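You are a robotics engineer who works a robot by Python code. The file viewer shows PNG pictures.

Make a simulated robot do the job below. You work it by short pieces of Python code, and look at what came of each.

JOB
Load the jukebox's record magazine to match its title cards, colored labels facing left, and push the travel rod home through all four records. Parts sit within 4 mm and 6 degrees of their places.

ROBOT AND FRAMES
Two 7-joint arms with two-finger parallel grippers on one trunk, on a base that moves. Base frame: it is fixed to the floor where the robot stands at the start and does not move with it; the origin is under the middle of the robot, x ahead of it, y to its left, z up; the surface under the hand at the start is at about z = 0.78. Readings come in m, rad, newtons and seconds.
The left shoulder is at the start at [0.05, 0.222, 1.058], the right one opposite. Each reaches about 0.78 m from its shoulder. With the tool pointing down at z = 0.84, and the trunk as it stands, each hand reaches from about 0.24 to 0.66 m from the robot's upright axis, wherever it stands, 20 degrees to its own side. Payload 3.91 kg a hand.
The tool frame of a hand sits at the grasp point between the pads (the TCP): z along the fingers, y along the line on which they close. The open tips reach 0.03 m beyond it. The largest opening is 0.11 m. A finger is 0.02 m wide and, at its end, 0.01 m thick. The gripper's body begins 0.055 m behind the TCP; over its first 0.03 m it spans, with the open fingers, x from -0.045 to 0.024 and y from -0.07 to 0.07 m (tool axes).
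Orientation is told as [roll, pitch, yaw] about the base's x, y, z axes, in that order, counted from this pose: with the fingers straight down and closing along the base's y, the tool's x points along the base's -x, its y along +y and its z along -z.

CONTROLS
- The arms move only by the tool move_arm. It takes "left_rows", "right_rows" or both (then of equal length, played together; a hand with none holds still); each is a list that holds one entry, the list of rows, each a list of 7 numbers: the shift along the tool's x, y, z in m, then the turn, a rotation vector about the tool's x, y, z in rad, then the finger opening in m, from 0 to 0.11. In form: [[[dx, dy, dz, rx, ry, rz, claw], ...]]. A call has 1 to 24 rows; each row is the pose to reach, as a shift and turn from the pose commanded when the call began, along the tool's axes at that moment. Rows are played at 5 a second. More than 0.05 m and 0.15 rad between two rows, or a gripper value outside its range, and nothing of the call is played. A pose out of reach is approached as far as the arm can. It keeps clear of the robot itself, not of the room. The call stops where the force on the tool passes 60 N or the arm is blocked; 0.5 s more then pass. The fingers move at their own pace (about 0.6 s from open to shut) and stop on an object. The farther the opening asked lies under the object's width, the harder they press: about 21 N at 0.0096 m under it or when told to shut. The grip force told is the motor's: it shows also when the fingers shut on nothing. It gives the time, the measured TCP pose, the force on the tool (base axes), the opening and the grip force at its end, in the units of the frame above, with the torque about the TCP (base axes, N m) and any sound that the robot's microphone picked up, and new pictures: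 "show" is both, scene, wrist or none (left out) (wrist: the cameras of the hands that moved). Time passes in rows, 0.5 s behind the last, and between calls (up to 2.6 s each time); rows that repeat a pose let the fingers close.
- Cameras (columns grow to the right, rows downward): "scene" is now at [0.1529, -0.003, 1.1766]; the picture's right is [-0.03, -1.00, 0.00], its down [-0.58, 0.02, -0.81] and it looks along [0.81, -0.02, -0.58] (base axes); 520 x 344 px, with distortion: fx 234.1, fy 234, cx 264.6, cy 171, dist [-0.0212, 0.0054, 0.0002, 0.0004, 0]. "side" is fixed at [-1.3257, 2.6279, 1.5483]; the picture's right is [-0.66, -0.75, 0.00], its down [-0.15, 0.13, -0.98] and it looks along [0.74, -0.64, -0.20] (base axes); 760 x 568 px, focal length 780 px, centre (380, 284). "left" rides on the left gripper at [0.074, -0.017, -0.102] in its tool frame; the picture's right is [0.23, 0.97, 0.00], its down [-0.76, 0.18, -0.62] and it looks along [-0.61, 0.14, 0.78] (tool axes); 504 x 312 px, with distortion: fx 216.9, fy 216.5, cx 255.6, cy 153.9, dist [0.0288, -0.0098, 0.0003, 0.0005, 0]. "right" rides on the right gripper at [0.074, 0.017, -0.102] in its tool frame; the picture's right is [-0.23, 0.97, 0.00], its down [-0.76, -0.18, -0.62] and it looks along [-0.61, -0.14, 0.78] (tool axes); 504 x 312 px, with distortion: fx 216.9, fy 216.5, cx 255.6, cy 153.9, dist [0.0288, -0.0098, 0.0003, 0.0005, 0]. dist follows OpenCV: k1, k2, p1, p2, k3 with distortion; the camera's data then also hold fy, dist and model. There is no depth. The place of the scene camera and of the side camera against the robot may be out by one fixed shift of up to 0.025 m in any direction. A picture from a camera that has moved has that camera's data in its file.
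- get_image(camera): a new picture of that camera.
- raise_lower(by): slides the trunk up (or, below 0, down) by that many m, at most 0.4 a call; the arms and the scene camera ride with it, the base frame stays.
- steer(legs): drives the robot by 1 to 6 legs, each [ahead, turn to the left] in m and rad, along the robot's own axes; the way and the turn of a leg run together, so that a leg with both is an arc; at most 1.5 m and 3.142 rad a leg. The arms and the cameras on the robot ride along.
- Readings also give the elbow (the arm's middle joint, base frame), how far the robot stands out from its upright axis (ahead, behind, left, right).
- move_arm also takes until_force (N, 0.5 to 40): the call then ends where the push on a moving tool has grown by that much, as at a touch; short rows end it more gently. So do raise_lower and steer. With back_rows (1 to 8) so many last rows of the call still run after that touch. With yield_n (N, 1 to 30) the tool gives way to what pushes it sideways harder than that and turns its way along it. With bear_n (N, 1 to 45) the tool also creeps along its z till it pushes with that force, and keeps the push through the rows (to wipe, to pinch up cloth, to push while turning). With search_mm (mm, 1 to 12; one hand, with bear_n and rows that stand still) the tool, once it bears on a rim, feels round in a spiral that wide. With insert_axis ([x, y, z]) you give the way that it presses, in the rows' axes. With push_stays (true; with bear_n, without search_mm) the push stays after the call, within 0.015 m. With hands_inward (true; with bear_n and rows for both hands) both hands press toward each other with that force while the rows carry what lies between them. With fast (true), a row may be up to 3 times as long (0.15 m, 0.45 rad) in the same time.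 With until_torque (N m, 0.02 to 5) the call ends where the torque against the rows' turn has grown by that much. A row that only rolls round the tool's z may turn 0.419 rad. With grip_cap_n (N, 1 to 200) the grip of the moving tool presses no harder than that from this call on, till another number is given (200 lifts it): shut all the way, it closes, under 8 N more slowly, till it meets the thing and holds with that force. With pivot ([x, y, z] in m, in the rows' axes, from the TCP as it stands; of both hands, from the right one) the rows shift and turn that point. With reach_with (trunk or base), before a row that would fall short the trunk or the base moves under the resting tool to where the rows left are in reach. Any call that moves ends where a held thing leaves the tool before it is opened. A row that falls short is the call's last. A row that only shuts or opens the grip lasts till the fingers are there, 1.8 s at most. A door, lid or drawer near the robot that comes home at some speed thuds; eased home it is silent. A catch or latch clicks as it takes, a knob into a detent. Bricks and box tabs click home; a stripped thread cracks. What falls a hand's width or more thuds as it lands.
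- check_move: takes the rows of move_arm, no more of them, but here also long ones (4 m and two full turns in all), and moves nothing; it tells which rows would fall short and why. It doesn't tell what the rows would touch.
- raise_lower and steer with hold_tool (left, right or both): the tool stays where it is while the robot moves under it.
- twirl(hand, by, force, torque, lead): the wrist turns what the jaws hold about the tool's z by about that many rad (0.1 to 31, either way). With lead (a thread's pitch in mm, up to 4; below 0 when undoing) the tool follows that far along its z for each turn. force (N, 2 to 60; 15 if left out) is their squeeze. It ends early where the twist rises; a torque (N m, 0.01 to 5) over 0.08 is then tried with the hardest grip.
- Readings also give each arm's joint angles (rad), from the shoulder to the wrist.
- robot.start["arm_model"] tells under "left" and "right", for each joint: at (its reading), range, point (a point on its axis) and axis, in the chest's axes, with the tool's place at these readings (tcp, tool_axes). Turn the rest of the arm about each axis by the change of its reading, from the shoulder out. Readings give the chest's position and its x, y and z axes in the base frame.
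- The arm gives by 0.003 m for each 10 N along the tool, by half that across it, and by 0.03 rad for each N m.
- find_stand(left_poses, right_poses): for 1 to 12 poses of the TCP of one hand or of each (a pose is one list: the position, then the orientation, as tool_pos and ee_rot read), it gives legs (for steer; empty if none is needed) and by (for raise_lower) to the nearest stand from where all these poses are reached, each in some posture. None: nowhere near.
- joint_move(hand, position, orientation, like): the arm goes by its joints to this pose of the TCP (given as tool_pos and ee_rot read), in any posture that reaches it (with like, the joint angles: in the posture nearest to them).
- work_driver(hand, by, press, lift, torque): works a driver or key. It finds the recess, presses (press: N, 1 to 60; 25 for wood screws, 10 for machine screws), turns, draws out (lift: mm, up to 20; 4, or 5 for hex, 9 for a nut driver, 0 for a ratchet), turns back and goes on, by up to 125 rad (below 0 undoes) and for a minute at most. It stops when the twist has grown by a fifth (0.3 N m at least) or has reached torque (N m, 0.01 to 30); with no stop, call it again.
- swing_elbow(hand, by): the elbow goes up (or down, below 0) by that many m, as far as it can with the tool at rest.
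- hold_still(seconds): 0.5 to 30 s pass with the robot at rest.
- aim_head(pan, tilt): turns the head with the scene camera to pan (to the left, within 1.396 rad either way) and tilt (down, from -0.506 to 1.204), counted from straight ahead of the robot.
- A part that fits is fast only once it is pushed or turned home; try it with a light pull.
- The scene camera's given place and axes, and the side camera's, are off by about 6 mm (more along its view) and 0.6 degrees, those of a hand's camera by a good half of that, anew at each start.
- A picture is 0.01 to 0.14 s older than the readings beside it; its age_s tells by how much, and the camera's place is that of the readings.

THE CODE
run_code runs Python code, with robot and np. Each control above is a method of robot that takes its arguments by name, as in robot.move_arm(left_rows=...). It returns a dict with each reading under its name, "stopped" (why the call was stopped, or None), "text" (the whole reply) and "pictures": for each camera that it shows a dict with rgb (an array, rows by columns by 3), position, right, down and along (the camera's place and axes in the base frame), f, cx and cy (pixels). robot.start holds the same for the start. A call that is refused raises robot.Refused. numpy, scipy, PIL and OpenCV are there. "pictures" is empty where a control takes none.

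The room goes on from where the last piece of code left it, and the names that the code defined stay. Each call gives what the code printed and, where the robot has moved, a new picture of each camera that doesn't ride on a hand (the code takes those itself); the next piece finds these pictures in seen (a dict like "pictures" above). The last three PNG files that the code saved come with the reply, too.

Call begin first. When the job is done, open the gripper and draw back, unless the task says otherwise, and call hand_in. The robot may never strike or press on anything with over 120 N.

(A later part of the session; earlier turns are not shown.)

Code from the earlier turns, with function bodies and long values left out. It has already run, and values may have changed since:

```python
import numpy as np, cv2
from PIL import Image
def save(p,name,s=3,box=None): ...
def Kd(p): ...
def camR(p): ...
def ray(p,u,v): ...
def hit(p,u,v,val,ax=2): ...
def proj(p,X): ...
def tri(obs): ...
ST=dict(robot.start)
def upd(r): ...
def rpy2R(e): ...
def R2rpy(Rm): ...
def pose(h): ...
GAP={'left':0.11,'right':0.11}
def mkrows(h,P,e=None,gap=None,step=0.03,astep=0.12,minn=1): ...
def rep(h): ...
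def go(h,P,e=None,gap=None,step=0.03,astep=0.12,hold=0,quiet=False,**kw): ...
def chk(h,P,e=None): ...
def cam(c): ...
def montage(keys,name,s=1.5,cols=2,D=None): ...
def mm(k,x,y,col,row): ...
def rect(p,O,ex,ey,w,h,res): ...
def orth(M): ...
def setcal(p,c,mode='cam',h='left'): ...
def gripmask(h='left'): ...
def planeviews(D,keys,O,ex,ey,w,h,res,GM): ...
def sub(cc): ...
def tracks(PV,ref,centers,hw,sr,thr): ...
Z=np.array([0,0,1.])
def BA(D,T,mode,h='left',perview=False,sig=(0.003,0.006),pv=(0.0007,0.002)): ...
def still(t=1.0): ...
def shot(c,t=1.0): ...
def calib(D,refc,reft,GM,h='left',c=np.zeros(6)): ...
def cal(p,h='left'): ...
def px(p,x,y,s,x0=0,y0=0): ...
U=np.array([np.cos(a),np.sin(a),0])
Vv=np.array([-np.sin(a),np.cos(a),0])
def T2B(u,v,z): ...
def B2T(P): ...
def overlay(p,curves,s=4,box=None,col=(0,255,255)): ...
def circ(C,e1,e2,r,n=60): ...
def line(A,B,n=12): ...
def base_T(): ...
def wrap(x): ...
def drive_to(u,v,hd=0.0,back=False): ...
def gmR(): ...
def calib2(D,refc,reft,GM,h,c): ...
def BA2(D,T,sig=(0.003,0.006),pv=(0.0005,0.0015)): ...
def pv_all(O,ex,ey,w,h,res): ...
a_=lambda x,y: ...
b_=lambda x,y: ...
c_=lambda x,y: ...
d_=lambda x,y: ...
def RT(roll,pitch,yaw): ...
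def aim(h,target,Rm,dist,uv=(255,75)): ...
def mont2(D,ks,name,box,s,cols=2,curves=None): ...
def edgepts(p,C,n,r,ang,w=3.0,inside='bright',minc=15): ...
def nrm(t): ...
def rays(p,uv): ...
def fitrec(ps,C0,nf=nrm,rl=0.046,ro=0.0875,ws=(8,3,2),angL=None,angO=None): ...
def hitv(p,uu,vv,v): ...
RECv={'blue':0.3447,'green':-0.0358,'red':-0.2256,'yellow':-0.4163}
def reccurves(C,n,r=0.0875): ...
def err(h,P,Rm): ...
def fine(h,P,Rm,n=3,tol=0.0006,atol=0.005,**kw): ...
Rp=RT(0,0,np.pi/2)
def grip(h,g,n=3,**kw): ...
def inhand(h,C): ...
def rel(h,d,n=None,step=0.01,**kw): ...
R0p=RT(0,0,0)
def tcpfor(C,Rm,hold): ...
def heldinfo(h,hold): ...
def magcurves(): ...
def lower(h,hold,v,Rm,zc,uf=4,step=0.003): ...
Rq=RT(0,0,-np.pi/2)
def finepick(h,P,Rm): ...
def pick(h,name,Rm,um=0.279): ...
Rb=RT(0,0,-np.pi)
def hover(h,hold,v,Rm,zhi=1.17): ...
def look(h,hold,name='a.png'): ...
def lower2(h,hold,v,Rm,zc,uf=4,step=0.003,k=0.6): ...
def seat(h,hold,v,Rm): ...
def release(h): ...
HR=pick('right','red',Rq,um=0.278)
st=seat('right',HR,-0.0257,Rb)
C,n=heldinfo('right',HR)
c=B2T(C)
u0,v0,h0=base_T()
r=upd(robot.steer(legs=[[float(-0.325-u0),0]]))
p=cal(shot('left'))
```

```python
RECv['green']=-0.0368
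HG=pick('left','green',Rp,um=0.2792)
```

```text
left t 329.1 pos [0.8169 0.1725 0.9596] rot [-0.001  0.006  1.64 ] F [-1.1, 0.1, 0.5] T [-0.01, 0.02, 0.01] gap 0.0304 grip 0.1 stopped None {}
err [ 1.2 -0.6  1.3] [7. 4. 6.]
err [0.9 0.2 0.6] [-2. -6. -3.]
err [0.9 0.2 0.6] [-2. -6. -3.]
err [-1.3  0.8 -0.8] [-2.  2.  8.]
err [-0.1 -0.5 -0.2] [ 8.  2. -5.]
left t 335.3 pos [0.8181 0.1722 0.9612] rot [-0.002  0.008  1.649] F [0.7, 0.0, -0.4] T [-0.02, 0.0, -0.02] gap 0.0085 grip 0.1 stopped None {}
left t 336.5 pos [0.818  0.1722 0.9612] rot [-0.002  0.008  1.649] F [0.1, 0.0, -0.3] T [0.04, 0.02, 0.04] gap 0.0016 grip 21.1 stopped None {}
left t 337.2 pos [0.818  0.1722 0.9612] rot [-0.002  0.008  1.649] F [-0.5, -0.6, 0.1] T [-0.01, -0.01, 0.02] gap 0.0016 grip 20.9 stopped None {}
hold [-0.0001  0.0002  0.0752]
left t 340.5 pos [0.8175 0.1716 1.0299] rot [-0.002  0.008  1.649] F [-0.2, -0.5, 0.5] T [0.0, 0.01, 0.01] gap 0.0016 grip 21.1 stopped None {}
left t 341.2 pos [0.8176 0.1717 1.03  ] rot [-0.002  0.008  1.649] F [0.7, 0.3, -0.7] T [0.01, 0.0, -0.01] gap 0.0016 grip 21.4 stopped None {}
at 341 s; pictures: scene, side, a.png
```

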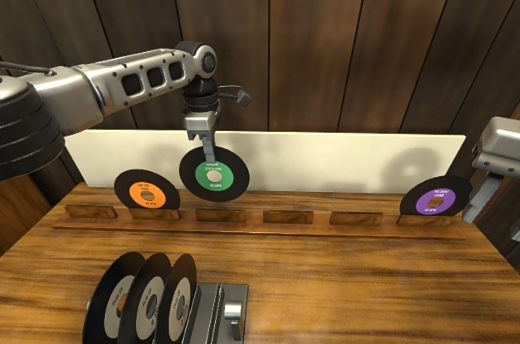

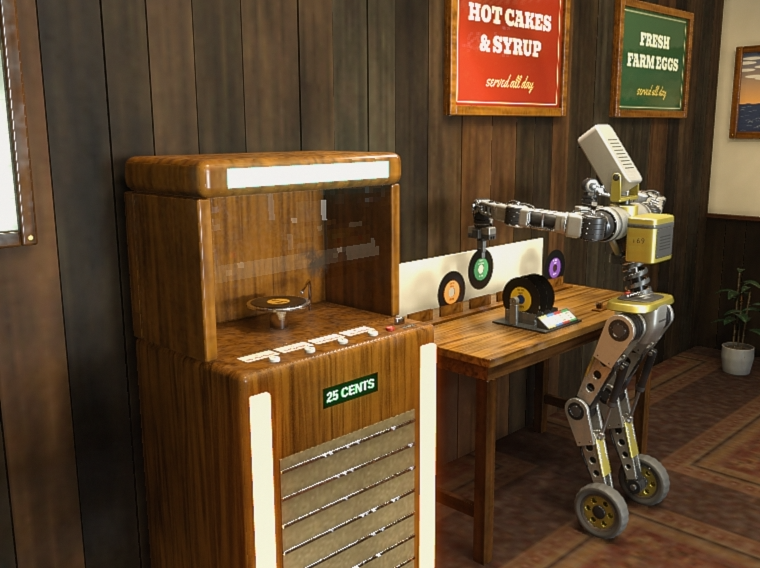

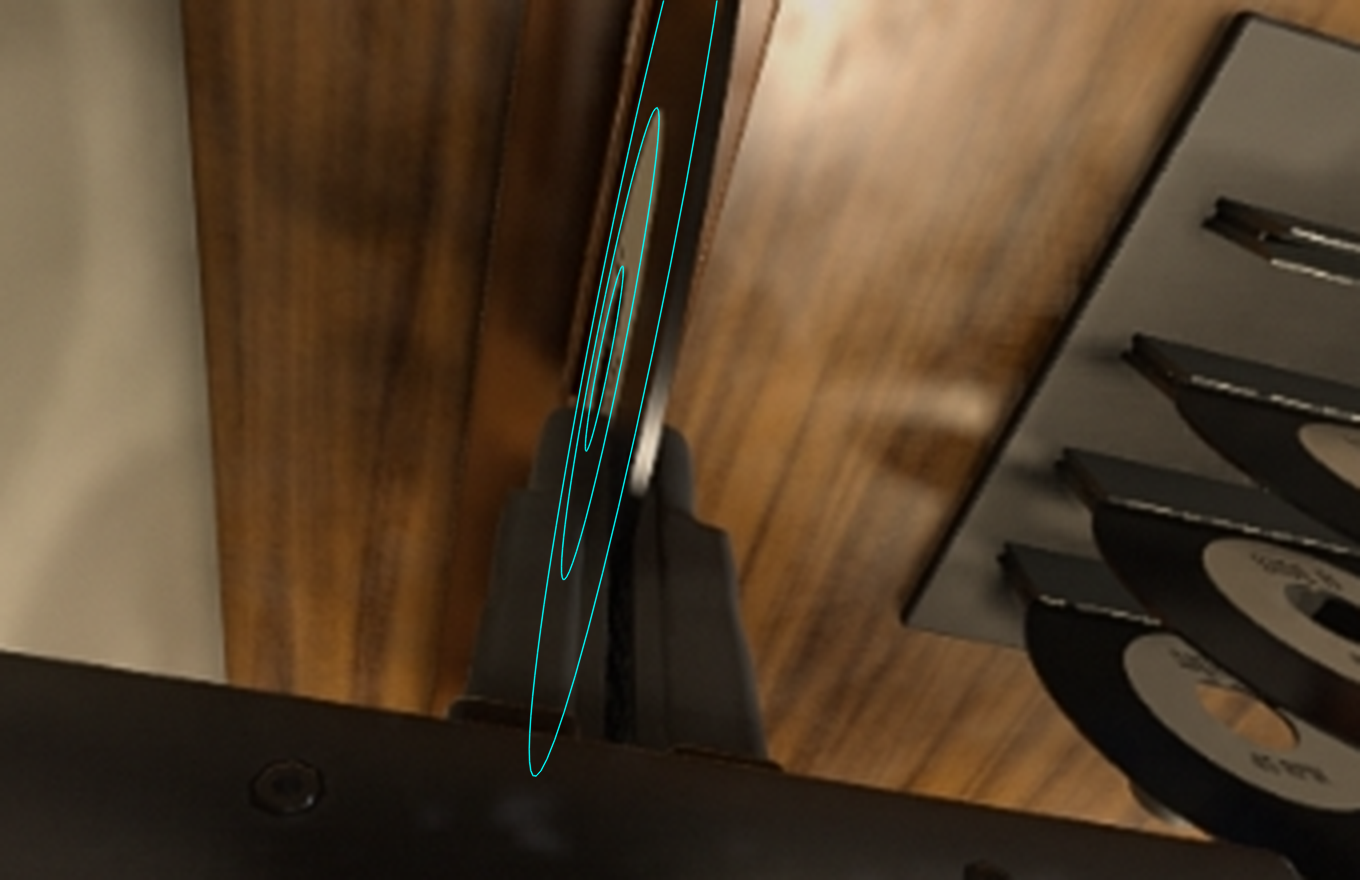

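```python
HG[1]=0.0003
go('left',T2B(0.19,-0.06,1.08),Rp,step=0.02)
go('left',T2B(0.17,-0.075,1.17),Rp,step=0.02)
print(chk('left',T2B(0.12,-0.075,1.17),R0p))
go('left',T2B(0.12,-0.075,1.17),R0p,step=0.02,astep=0.1)
go('left',T2B(0.08,-0.075,1.10),R0p,step=0.02)
hover('left',HG,-0.075,R0p,zhi=1.09)
```

```text
left t 342.8 pos [0.7308 0.1424 1.0825] rot [-0.005 -0.003  1.639] F [0.9, 0.1, -0.5] T [0.0, 0.03, 0.0] gap 0.0016 grip 21.0 stopped None {}
left t 344.2 pos [0.714  0.1241 1.1678] rot [ 0.004 -0.002  1.638] F [0.7, -0.3, -1.6] T [-0.01, 0.01, 0.0] gap 0.0016 grip 20.7 stopped None {}
every row is in reach
left t 347.8 pos [0.6618 0.1221 1.1715] rot [0.005 0.    0.078] F [0.3, 0.4, -0.5] T [-0.01, 0.01, -0.01] gap 0.0016 grip 20.9 stopped None {}
left t 349.3 pos [0.6211 0.1186 1.0971] rot [-0.006  0.005  0.072] F [-0.1, -0.3, 0.4] T [0.02, 0.01, -0.03] gap 0.0016 grip 21.4 stopped None {}
left t 350.2 pos [0.6032 0.1165 1.0923] rot [ 0.003 -0.002  0.077] F [-0.8, -0.2, 0.0] T [-0.01, 0.02, 0.0] gap 0.0016 grip 20.7 stopped None {}
left t 352.6 pos [0.5596 0.1173 1.064 ] rot [-0.004 -0.001  0.074] F [0.4, -0.2, 0.0] T [0.0, 0.02, -0.01] gap 0.0016 grip 21.0 stopped None {}
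left t 355.5 pos [0.5441 0.113  1.0069] rot [ 0.    -0.001  0.072] F [0.7, -0.9, -1.0] T [0.0, 0.01, 0.01] gap 0.0016 grip 21.7 stopped None {}
err [-1.9  0.   0.1] [0. 1. 1.]
centre [ 0.002 -0.075  0.932] bottom [ 0.002  -0.075   0.8445] normal [0.001 1.    0.   ]
at 357 s; pictures: scene, side, a.png, b.png
```

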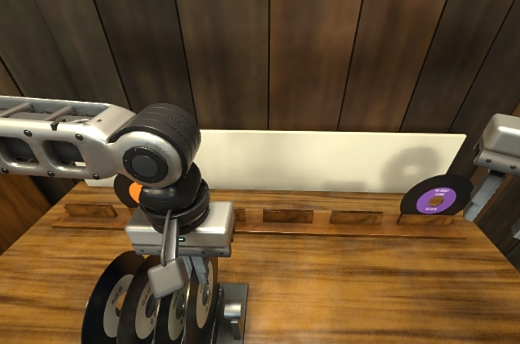

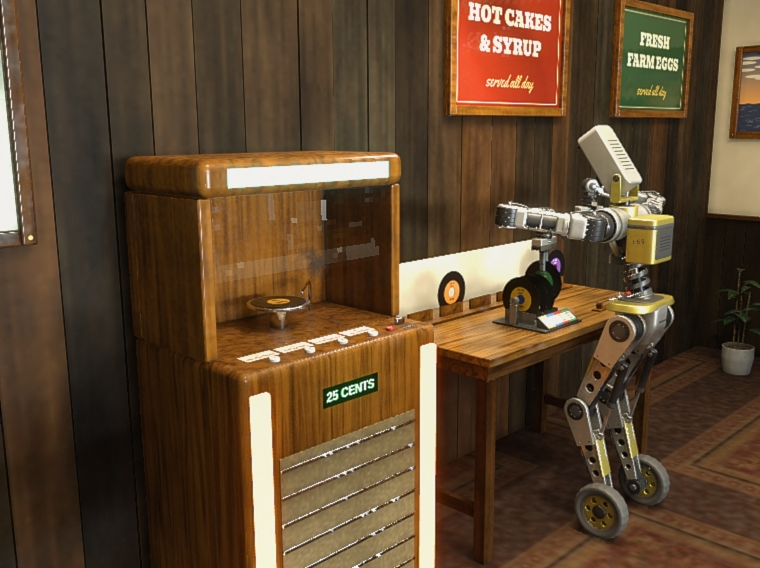

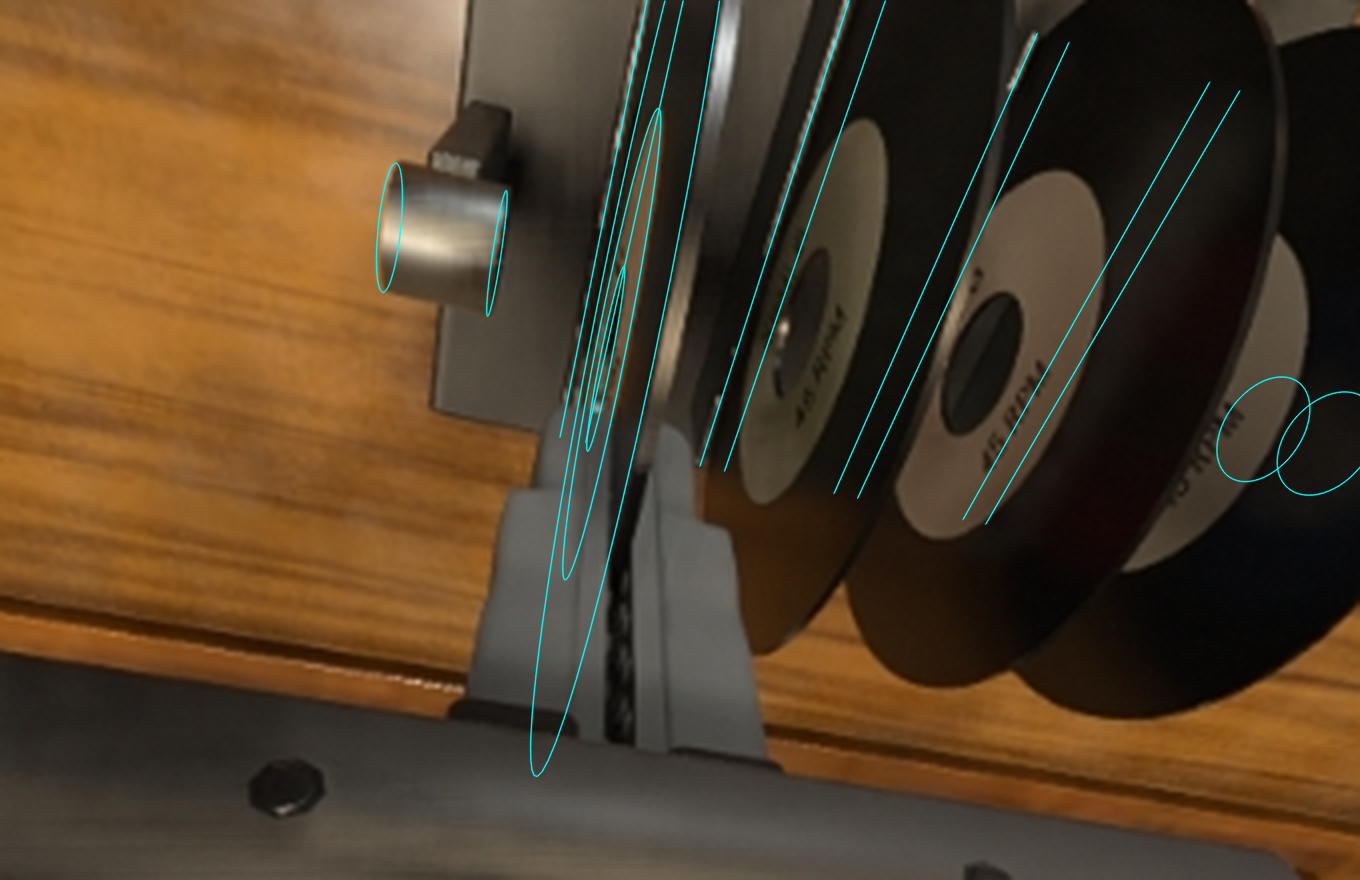

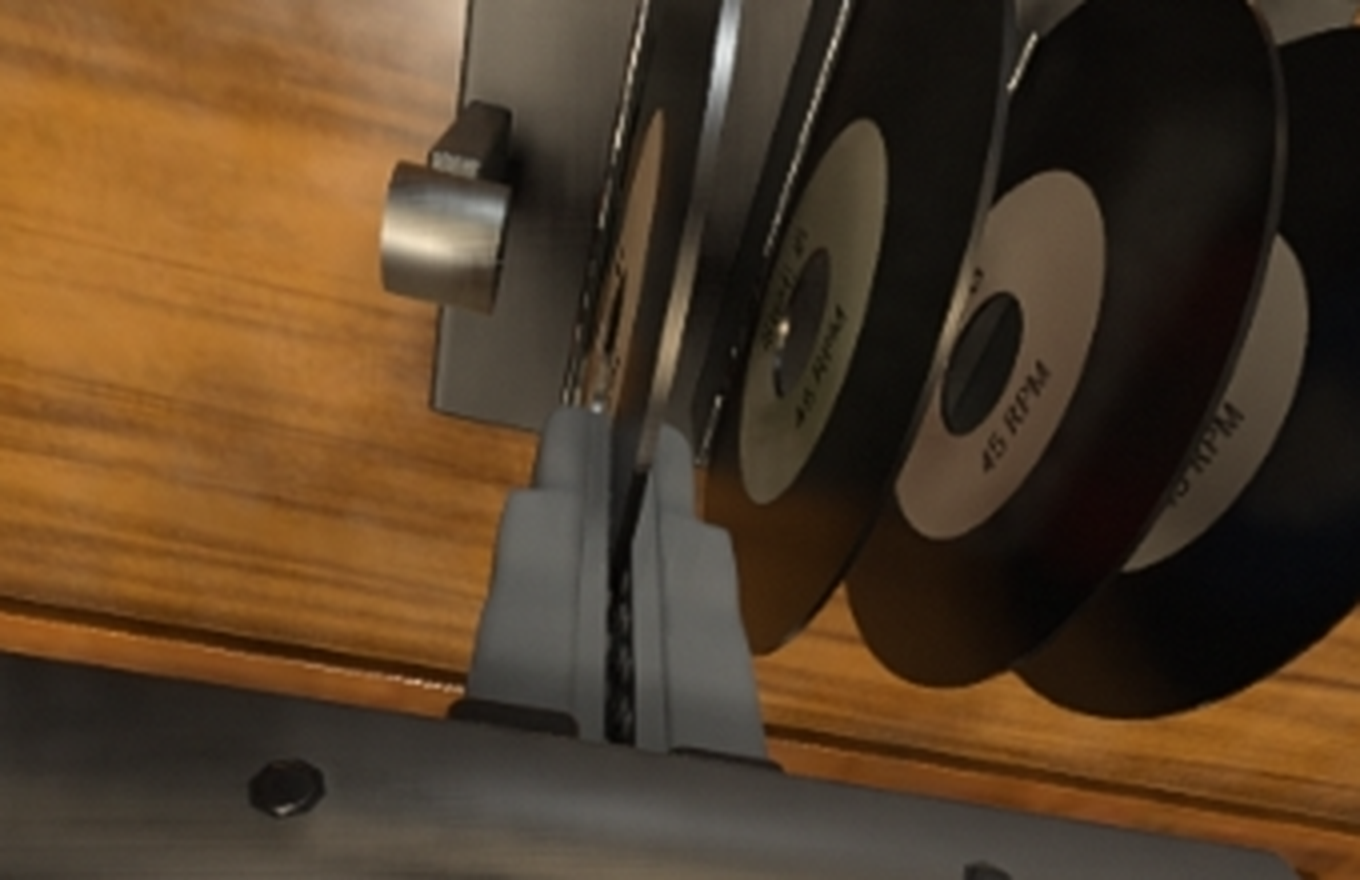

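```python
st=seat('left',HG,-0.075,R0p);print(st)
C,n=heldinfo('left',HG);c=B2T(C)
if st and c[2]<0.8895 and abs(c[0])<0.004:
    release('left')
    go('left',T2B(0.02,0.16,1.10),R0p)
    r=upd(robot.steer(legs=[[-0.15,0]]));print(r['stopped'],base_T())
    upd(robot.aim_head(pan=-0.2,tilt=0.85))
    save(cam('scene'),'a.png',3)
```

```text
left t 359.4 pos [0.5432 0.1122 0.9899] rot [ 0.002 -0.001  0.072] F [0.3, -0.4, -1.2] T [0.0, 0.02, -0.01] gap 0.0016 grip 20.9 stopped None {}
centre [ 0.0009 -0.0756  0.9147] bottom [ 0.0009 -0.0754  0.8272] normal [0.001 1.    0.002]
left t 362.0 pos [0.5429 0.1126 0.9657] rot [ 0.    -0.001  0.072] F [0.6, 0.1, -0.9] T [0.01, -0.01, -0.02] gap 0.0016 grip 21.2 stopped None {}
centre [ 0.0007 -0.0754  0.8905] bottom [ 0.0007 -0.0754  0.803 ] normal [0.001 1.    0.   ]
left t 364.1 pos [0.5425 0.1132 0.9616] rot [ 0.    -0.001  0.072] F [0.2, -0.1, 0.2] T [0.02, 0.03, 0.02] gap 0.0016 grip 21.0 stopped stopped in row 8 (left hand): the force on the tool changed by as much as was asked; the commanded pose now lies on the row's line, as far along as the tool got {}
left t 364.8 pos [0.5425 0.1133 0.9616] rot [ 0.    -0.001  0.072] F [-0.8, -0.2, -0.1] T [0.01, -0.03, -0.01] gap 0.0016 grip 20.8 stopped None {}
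centre [ 0.0003 -0.0746  0.8864] bottom [ 0.0003 -0.0746  0.7989] normal [0.001 1.    0.   ]
stopped in row 8 (left hand): the force on the tool changed by as much as was asked; the commanded pose now lies on the row's line, as far along as the tool got
centre [ 0.0003 -0.0746  0.8864] bottom [ 0.0003 -0.0746  0.7989] normal [0.001 1.    0.   ]
left t 365.9 pos [0.5425 0.1133 0.9616] rot [ 0.    -0.001  0.072] F [-0.1, 0.4, 0.3] T [0.0, -0.03, 0.01] gap 0.0073 grip 0.0 stopped None {}
left t 366.9 pos [0.5425 0.1133 0.9616] rot [ 0.    -0.001  0.072] F [0.2, -0.8, 0.0] T [-0.01, -0.04, 0.01] gap 0.0201 grip 0.1 stopped None {}
left t 369.1 pos [0.5422 0.1108 1.0606] rot [ 0.    -0.001  0.072] F [0.4, 0.2, 0.4] T [-0.03, 0.01, 0.01] gap 0.0201 grip 0.0 stopped None {}
left t 371.4 pos [0.5434 0.3518 1.099 ] rot [-0.002 -0.001  0.072] F [0.7, -0.1, -0.4] T [0.0, 0.03, 0.0] gap 0.0201 grip 0.0 stopped None {}
None (np.float64(-0.4747893469186683), np.float64(-0.17083901285525713), 0.018000000000000002)
at 374 s; pictures: scene, side, a.png
```

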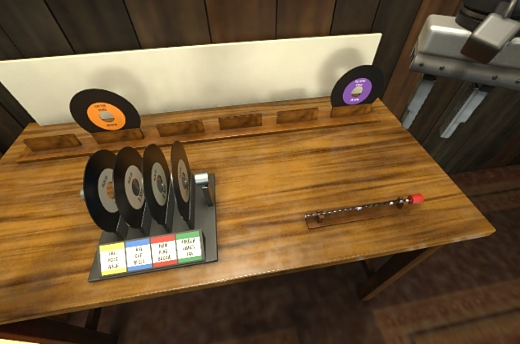

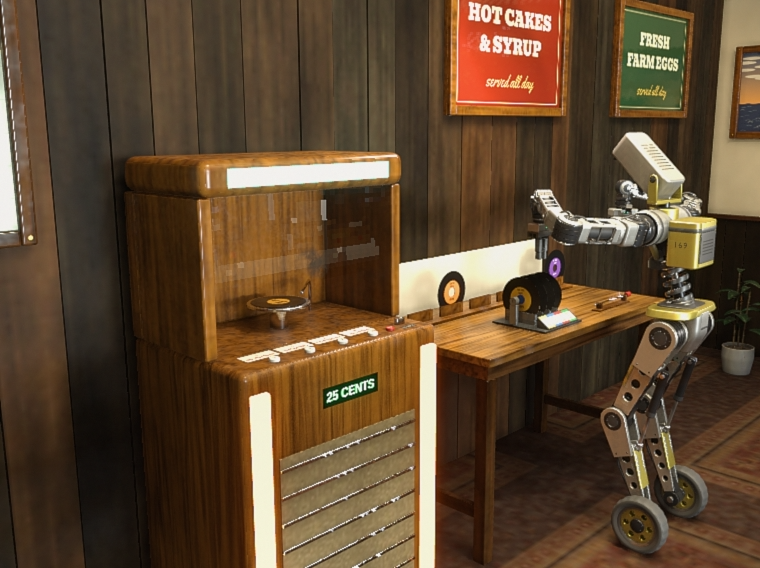

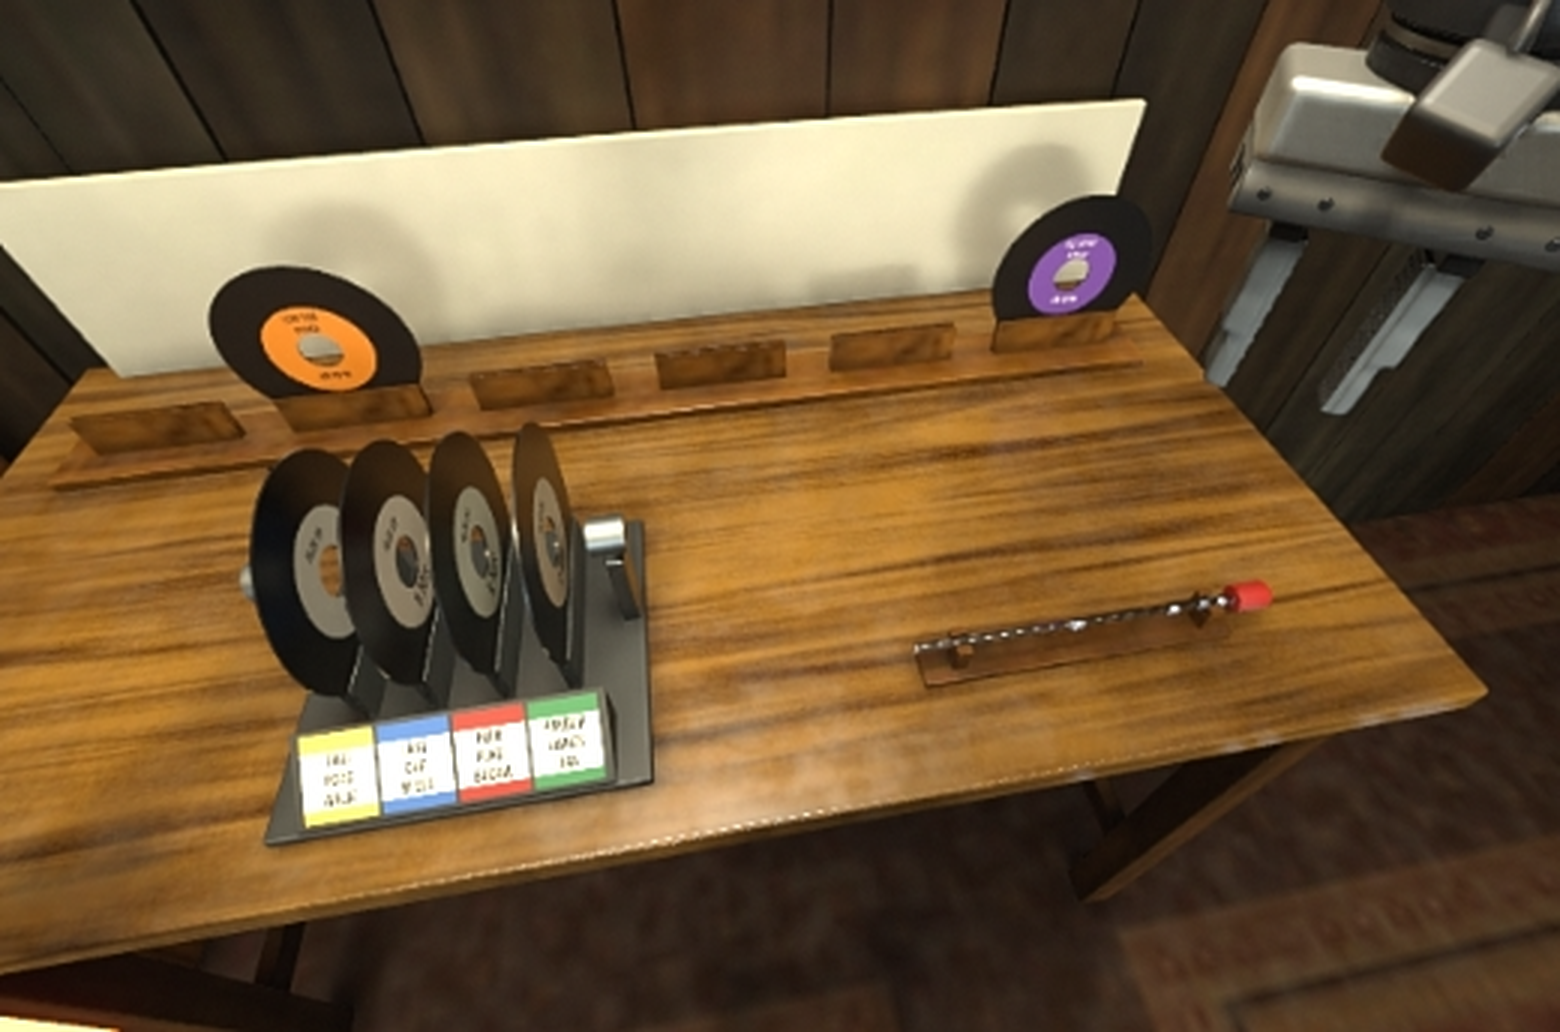

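```python
go('left',T2B(-0.13,0.20,1.17),R0p)
r=upd(robot.raise_lower(by=-0.1));print(r['stopped'],ST['chest position']);rep('left');rep('right')
GAP['right']=0.11
RD={}
for k,(P,e) in {'a':((-0.09,-0.47,0.95),(0,0,0)),'b':((-0.10,-0.60,0.90),(0,0,0)),'c':((-0.085,-0.56,0.90),(0,0,-np.pi/2)),'d':((-0.085,-0.37,0.90),(0,0,0)),'e':((-0.06,-0.58,0.91),(0,0,-2.6))}.items():
    P=T2B(*P);Rm=RT(*e);c=chk('right',P,Rm)
    if 'every' not in c: print(k,c);continue
    go('right',P,Rm,quiet=True);RD[k]=cal(shot('right'),'right')
mont2(RD,list(RD),'a.png',(0,0,504,220),1.55)
```

```text
left t 375.5 pos [0.3925 0.3802 1.1692] rot [-0.001 -0.002  0.07 ] F [1.0, 0.4, 0.2] T [0.01, 0.03, 0.02] gap 0.0201 grip 0.1 stopped None {}
None [0.0763, -0.0174, 1.0844]
left t 377.3 pos [0.3923 0.3798 1.0681] rot [-0.002 -0.003  0.073] F [-0.7, -0.3, -0.1] T [0.02, 0.02, 0.01] gap 0.0201 grip 0.1 stopped None {}
right t 377.3 pos [ 0.4484 -0.2869  1.0008] rot [ 0.    -0.005 -0.527] F [0.6, 0.4, -0.1] T [-0.01, -0.01, -0.03] gap 0.0402 grip 0.0 stopped None {}
at 397 s; pictures: scene, side, a.png
```

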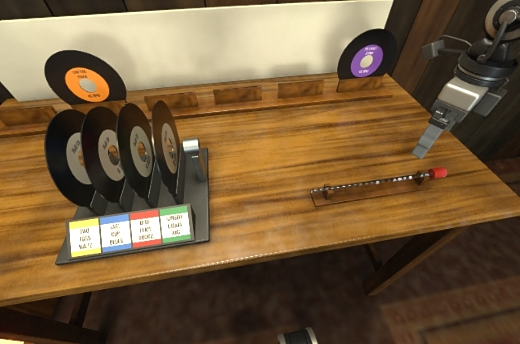

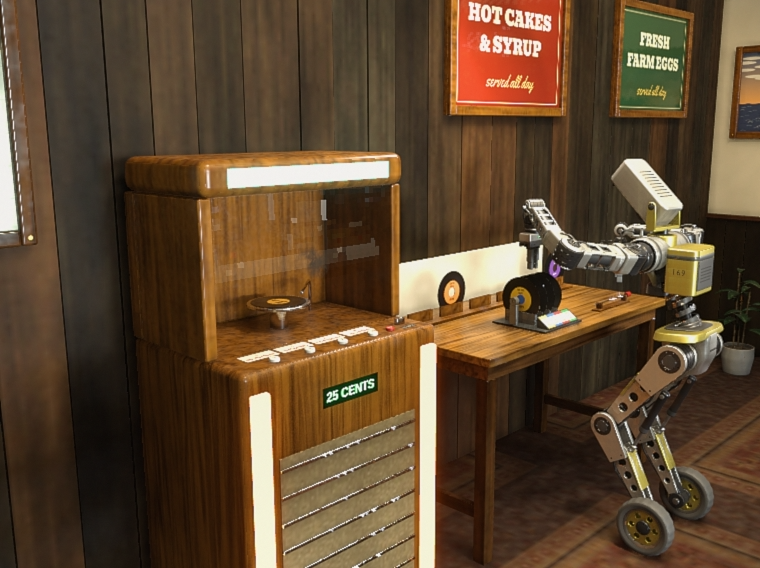

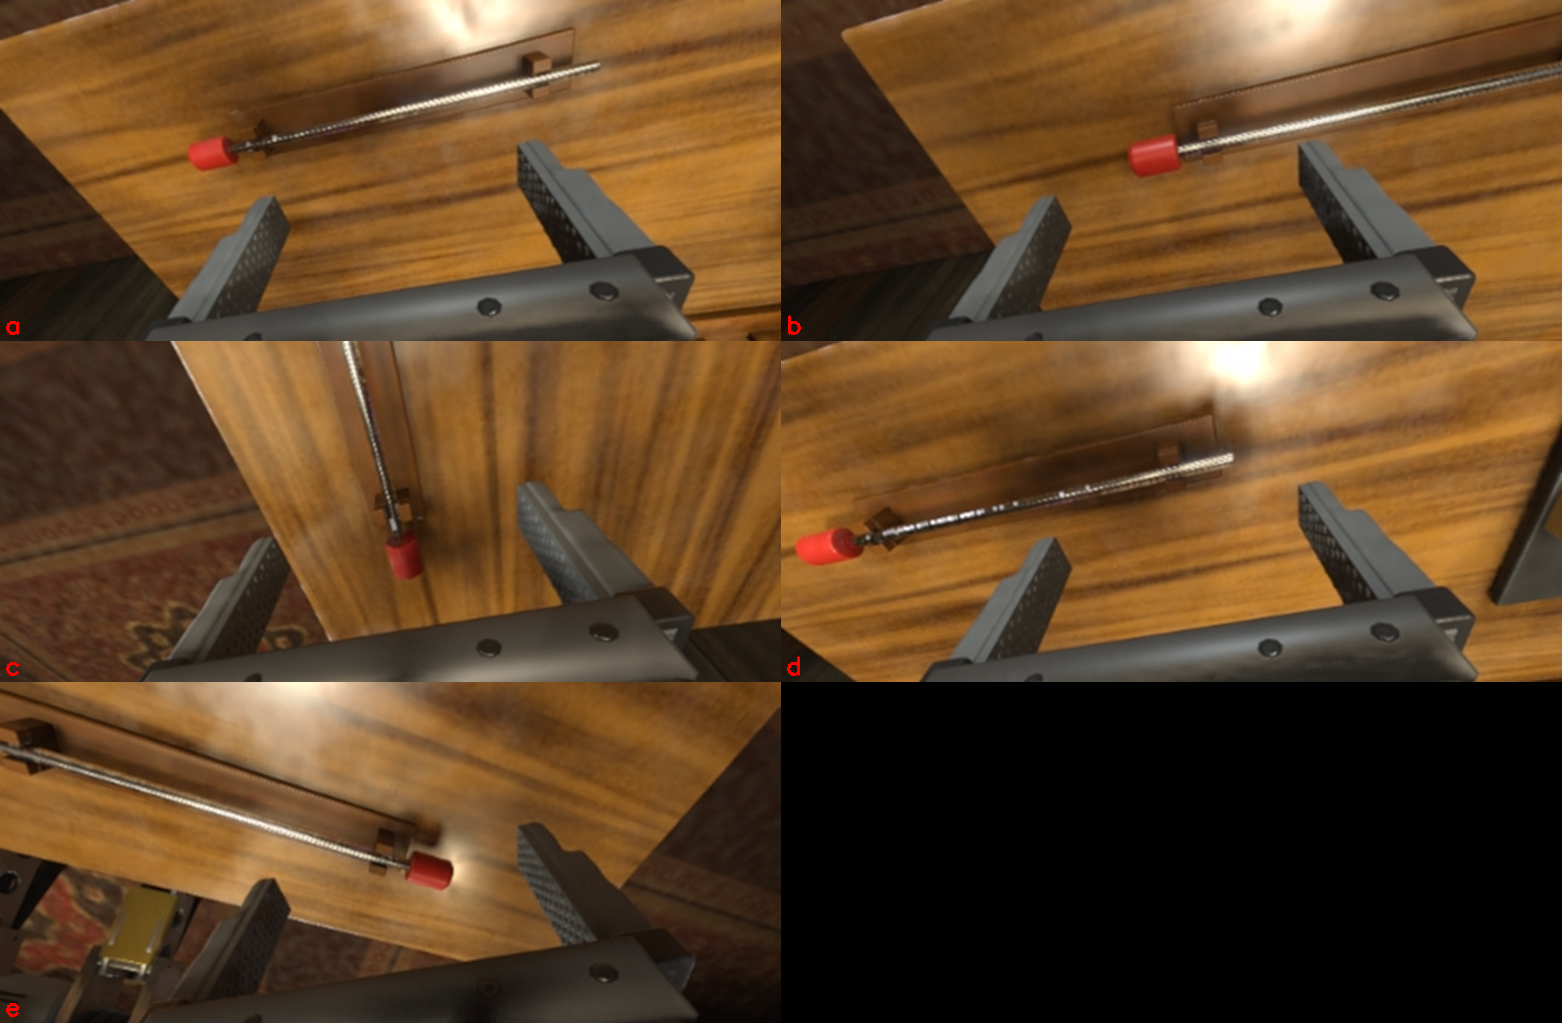

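```python
def rd(k,x,y):
    i=list(RD).index(k);return px(RD[k],x-781*(i%2),y-341*(i//2),1.55)
tip,e=tri([rd('a',600,66),rd('d',1233,457)]);print('tip',B2T(tip),e)
def redc(p):
    a_=p['rgb'].astype(float);m=((a_[...,0]>2.0*a_[...,1])&(a_[...,0]>80)&(a_[...,2]>0.72*a_[...,1])).astype(np.uint8)
    m=cv2.morphologyEx(m,cv2.MORPH_CLOSE,np.ones((3,3)))
    n,l,s,c=cv2.connectedComponentsWithStats(m);i=1+s[1:,4].argmax()
    cnt=cv2.findContours((l==i).astype(np.uint8),cv2.RETR_EXTERNAL,cv2.CHAIN_APPROX_NONE)[0][0];hl=cv2.convexHull(cnt);mo=cv2.moments(hl)
    return mo['m10']/mo['m00'],mo['m01']/mo['m00']
print([redc(RD[k]) for k in RD])
kn,e=tri([rd('a',212,153),rd('b',1154,155),rd('c',404,555),rd('d',828,547),rd('e',429,871)]);print('knob',B2T(kn),e)
def rodcurves(K,d,L=0.27,rk=0.011,lk=0.03,rr=0.003):
    e1=np.cross(d,Z);e1/=np.linalg.norm(e1);e2=np.cross(e1,d)
    return [circ(K+s*lk/2*d,e1,e2,rk) for s in(-1,1)]+[circ(K+L*d,e1,e2,rr)]+[line(K+lk/2*d,K+L*d)]
d=(tip-kn);Lr=np.linalg.norm(d);d/=Lr;print(Lr,d@U,d@Vv,d[2])
cs=rodcurves(kn,d,Lr)
ims=[overlay(RD['b'],cs,7,(210,60,320,140)),overlay(RD['c'],cs,7,(205,80,315,160)),overlay(RD['e'],cs,7,(200,75,310,155)),overlay(RD['d'],cs,7,(210,40,320,120))]
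Image.fromarray(np.vstack([np.hstack(ims[:2]),np.hstack(ims[2:])])).save('a.png')
```

```text
tip [-0.0901 -0.3341  0.8128] [0.2, 0.2]
[(135.36413415468857, 96.41478439425052), (241.25012236906508, 96.95986294664708), (257.505076142132, 141.38071065989848), (27.78226208271051, 131.14299950174387), (274.64148681055156, 127.30455635491606)]
knob [-0.0912 -0.6157  0.8096] [1.1, 0.8, 0.9, 1.5, 0.5]
0.28163713717448574 0.003941605046683185 0.9999286606354345 0.011275521694444136
at 397 s; pictures: a.png
```

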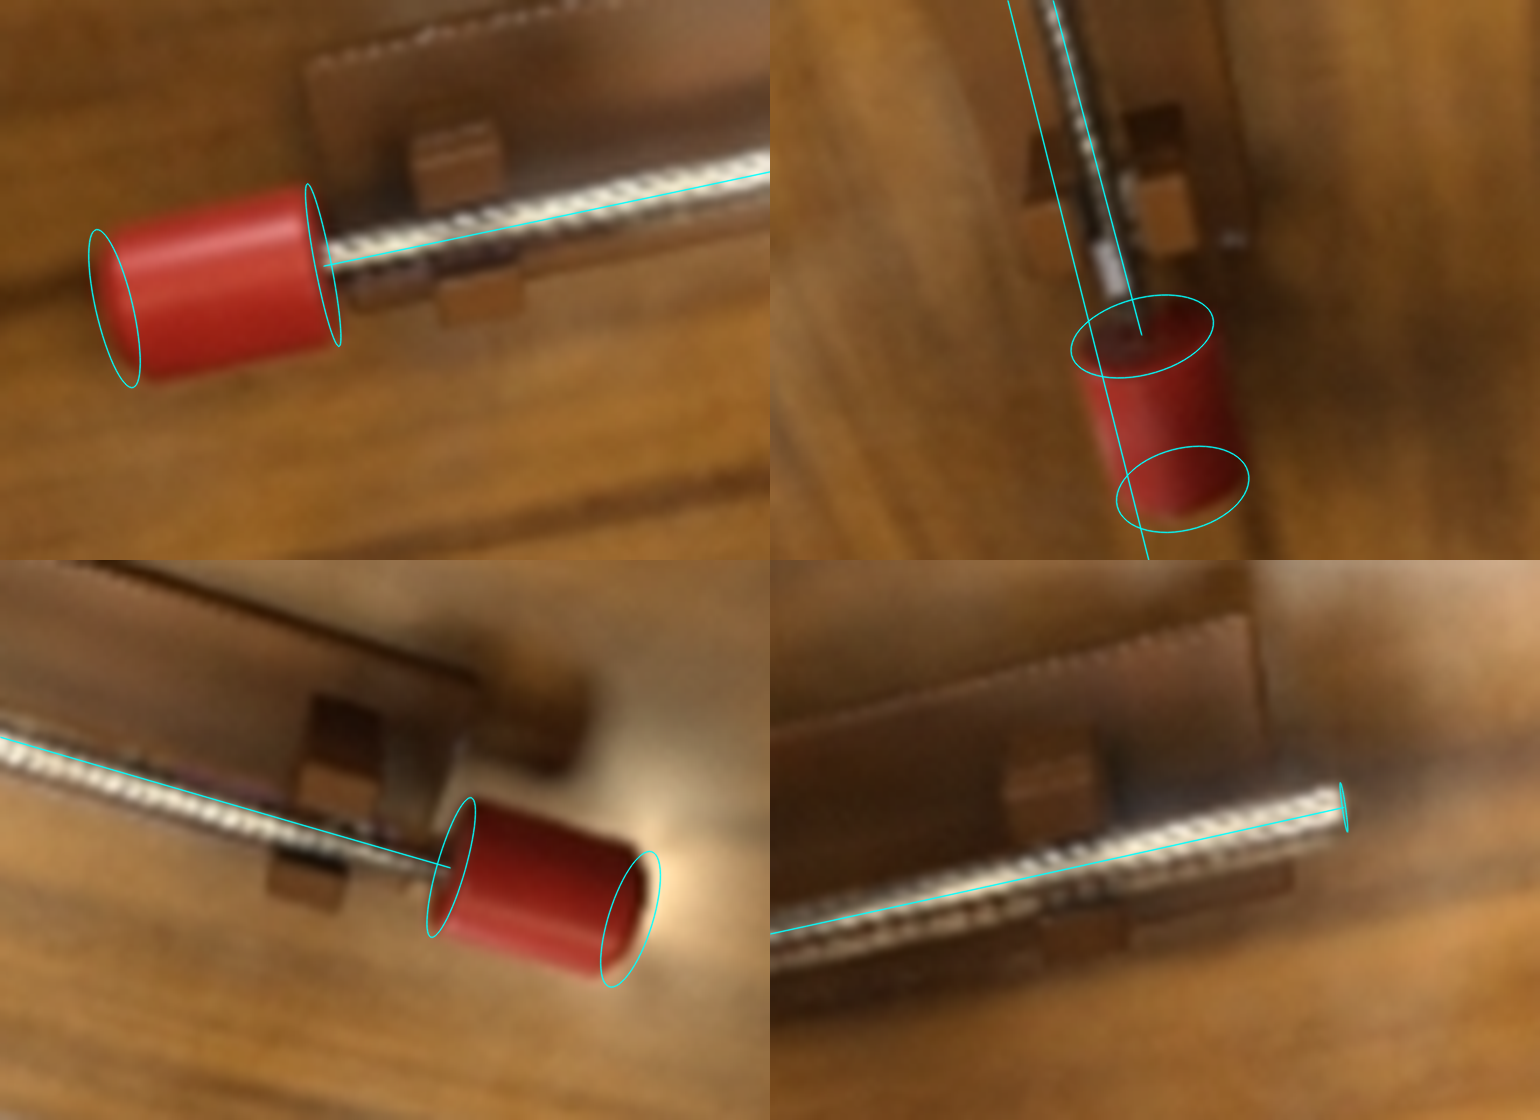

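```python
Rk=RT(0,0,np.pi/2)
KN=T2B(-0.0912,-0.615,0.811)
print(chk('right',KN+0.08*Z,Rk))
go('right',KN+0.08*Z,Rk,gap=0.05)
print(ST['right_joint angles'])
for P in [KN+0.009*Z,T2B(0,-0.45,0.894),T2B(0,-0.146,0.894)]: print(chk('right',P,Rk))
p=cal(shot('right'),'right')
Image.fromarray(overlay(p,rodcurves(KN,Vv,0.281,lk=0.028),4,(100,0,440,220))).save('a.png')
```

```text
every row is in reach
right t 400.6 pos [ 0.4925 -0.4315  0.8909] rot [ 0.003 -0.004  1.638] F [0.4, 0.5, 0.3] T [0.0, -0.02, -0.01] gap 0.0502 grip 0.0 stopped None {}
[1.276, 1.475, -1.295, 1.778, -1.597, 1.562, 1.892]
every row is in reach
every row is in reach
every row is in reach
at 402 s; pictures: scene, side, a.png
```

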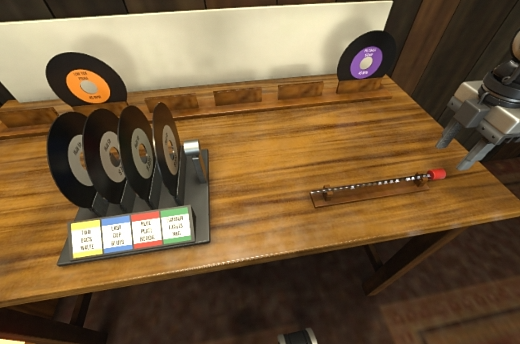

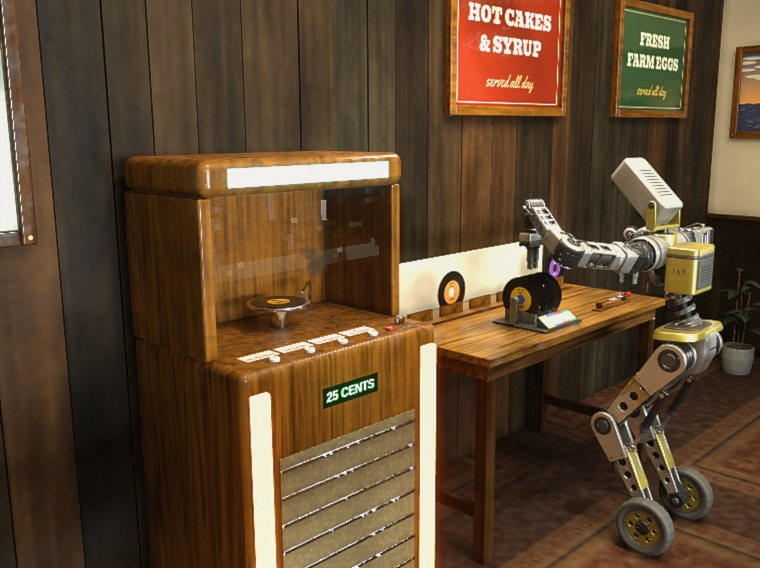

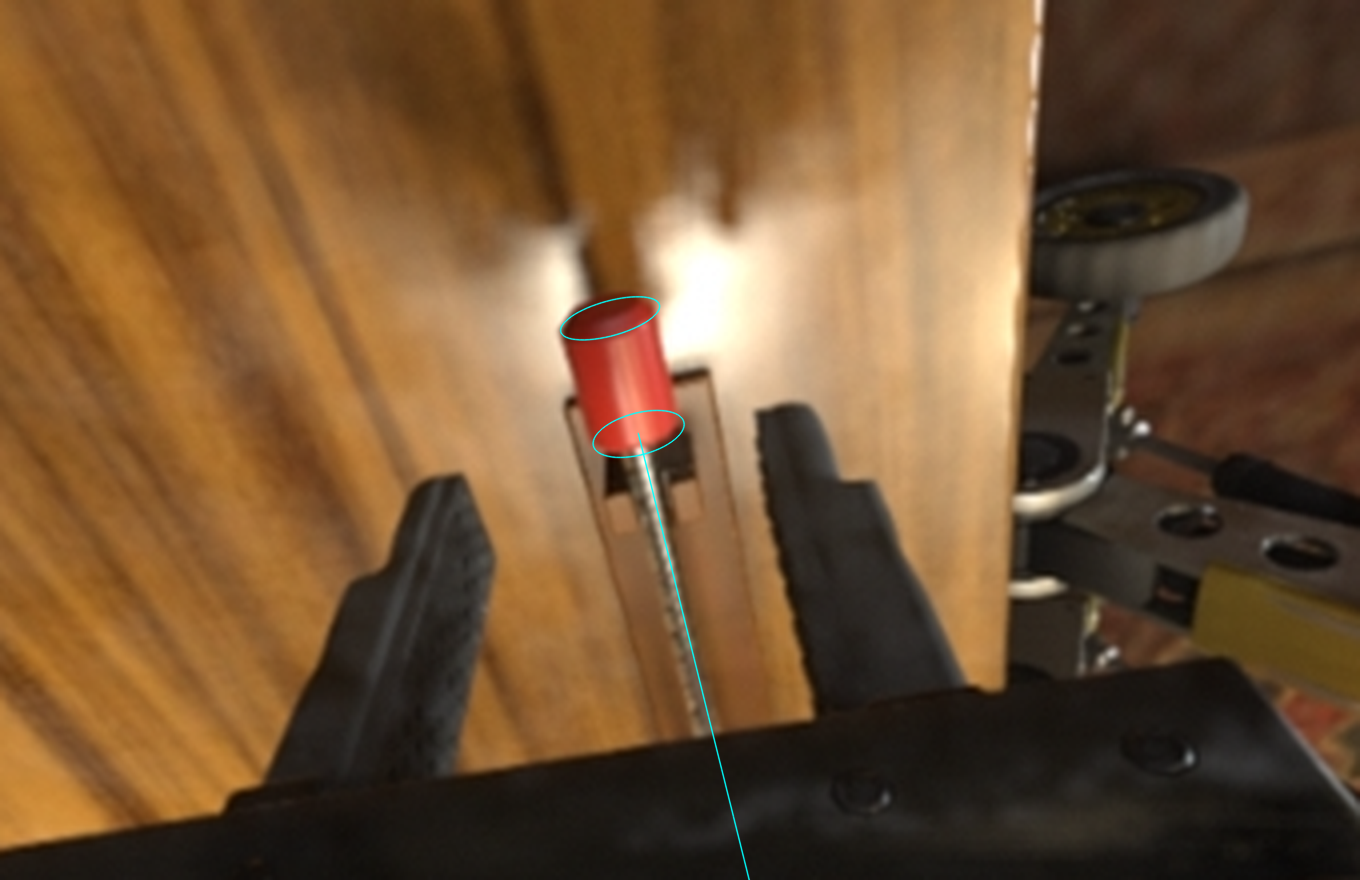

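```python
KN=T2B(-0.0907,-0.6157,0.811)
Pg=KN+0.008*Z
r=go('right',Pg,Rk,gap=0.04,step=0.008,until_force=5)
ok=finepick('right',Pg,Rk);print(ok)
F0=still(2.0);print(F0['text'][-900:])
p=cal(cam('right'),'right');save(p,'b.png',4,(100,0,440,220))
if ok and not r['stopped']:
    grip('right',0.027);grip('right',0.0,5);still(1);rep('right')
    P_,R_=pose('right');HK=R_.T@(KN-P_);HD=R_.T@Vv;print(HK,HD)
    rel('right',(0,0,0.025),step=0.003,until_force=8)
    still(2);rep('right')
    p=cal(cam('right'),'right');P_,R_=pose('right')
    Image.fromarray(overlay(p,rodcurves(P_+R_@HK,R_@HD,0.281,lk=0.028),4,(100,0,440,220))).save('a.png')
    save(cam('scene'),'c.png',5,(280,100,520,240))
```

```text
right t 404.9 pos [ 0.489  -0.4325  0.8182] rot [-0.003 -0.001  1.65 ] F [0.2, -0.4, -0.3] T [0.03, 0.03, 0.03] gap 0.04 grip 0.0 stopped None {}
err [ 2.3 -0.4  0.6] [-1.  3. -6.]
err [-0.6 -0.2 -0.6] [ 2. -3.  1.]
True
5]
left_ft_force: [0.3, 0.7, -0.6]
left_mean force: [0.08, 0.07, -0.1]
left_wrist_torque: [0.04, -0.02, -0.02]
left_finger_gap: 0.0201
left_grip_force: 0.1
left_joint angles: [2.063, 1.333, -1.56, 1.909, 1.861, -1.984, 0.625]
left_elbow: [0.16, 0.5016, 1.1349]
right_tool_pos: [0.492, -0.4324, 0.8196]
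right_ee_rot: [0.003, 0.002, 1.643]
right_ft_force: [0.1, 0.7, 0.9]
right_mean force: [0.11, 0.01, 0.16]
right_wrist_torque: [0.02, -0.04, -0.01]
right_finger_gap: 0.04
right_grip_force: 0.0
right_joint angles: [1.138, 1.443, -1.372, 1.742, -1.665, 1.356, 1.888]
right_elbow: [0.2234, -0.52, 1.0728]
trunk travel left (down, up): [-0.336, 0.147]
robot x, y, heading: [0.0754, -0.017, 0.091]
stands out: [0.434, 0.293, 0.568, 0.571]
chest position: [0.0756, -0.0172, 1.0932]
chest axes: [[0.9961, 0.0877, 0.0], [-0.0877, 0.9961, 0.0], [0.0, 0.0, 1.0]]
head pan, tilt: [-0.201, 0.848]
stops so far: 1
right t 409.9 pos [ 0.492  -0.4324  0.8196] rot [0.003 0.002 1.643] F [-0.1, -0.3, 0.5] T [-0.02, 0.03, 0.0] gap 0.027 grip 0.1 stopped None {}
right t 411.3 pos [ 0.4918 -0.4325  0.8195] rot [0.003 0.004 1.643] F [-1.1, -1.2, 0.6] T [0.01, 0.01, 0.0] gap 0.0211 grip 20.9 stopped None {}
right t 412.3 pos [ 0.4918 -0.4325  0.8195] rot [0.003 0.004 1.643] F [-1.1, -0.5, 0.1] T [-0.01, 0.01, 0.02] gap 0.0211 grip 21.2 stopped None {}
[0.0001 0.0005 0.0085] [-1.      0.0008 -0.004 ]
right t 414.5 pos [ 0.4907 -0.4325  0.844 ] rot [0.003 0.006 1.643] F [0.4, -0.3, -0.8] T [-0.09, -0.04, -0.03] gap 0.0211 grip 21.3 stopped None {}
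right t 416.5 pos [ 0.4908 -0.4323  0.844 ] rot [0.003 0.006 1.643] F [-0.2, 0.1, -0.9] T [-0.07, -0.04, 0.01] gap 0.0211 grip 21.0 stopped None {}
at 417 s; pictures: scene, side, b.png, a.png, c.png
```

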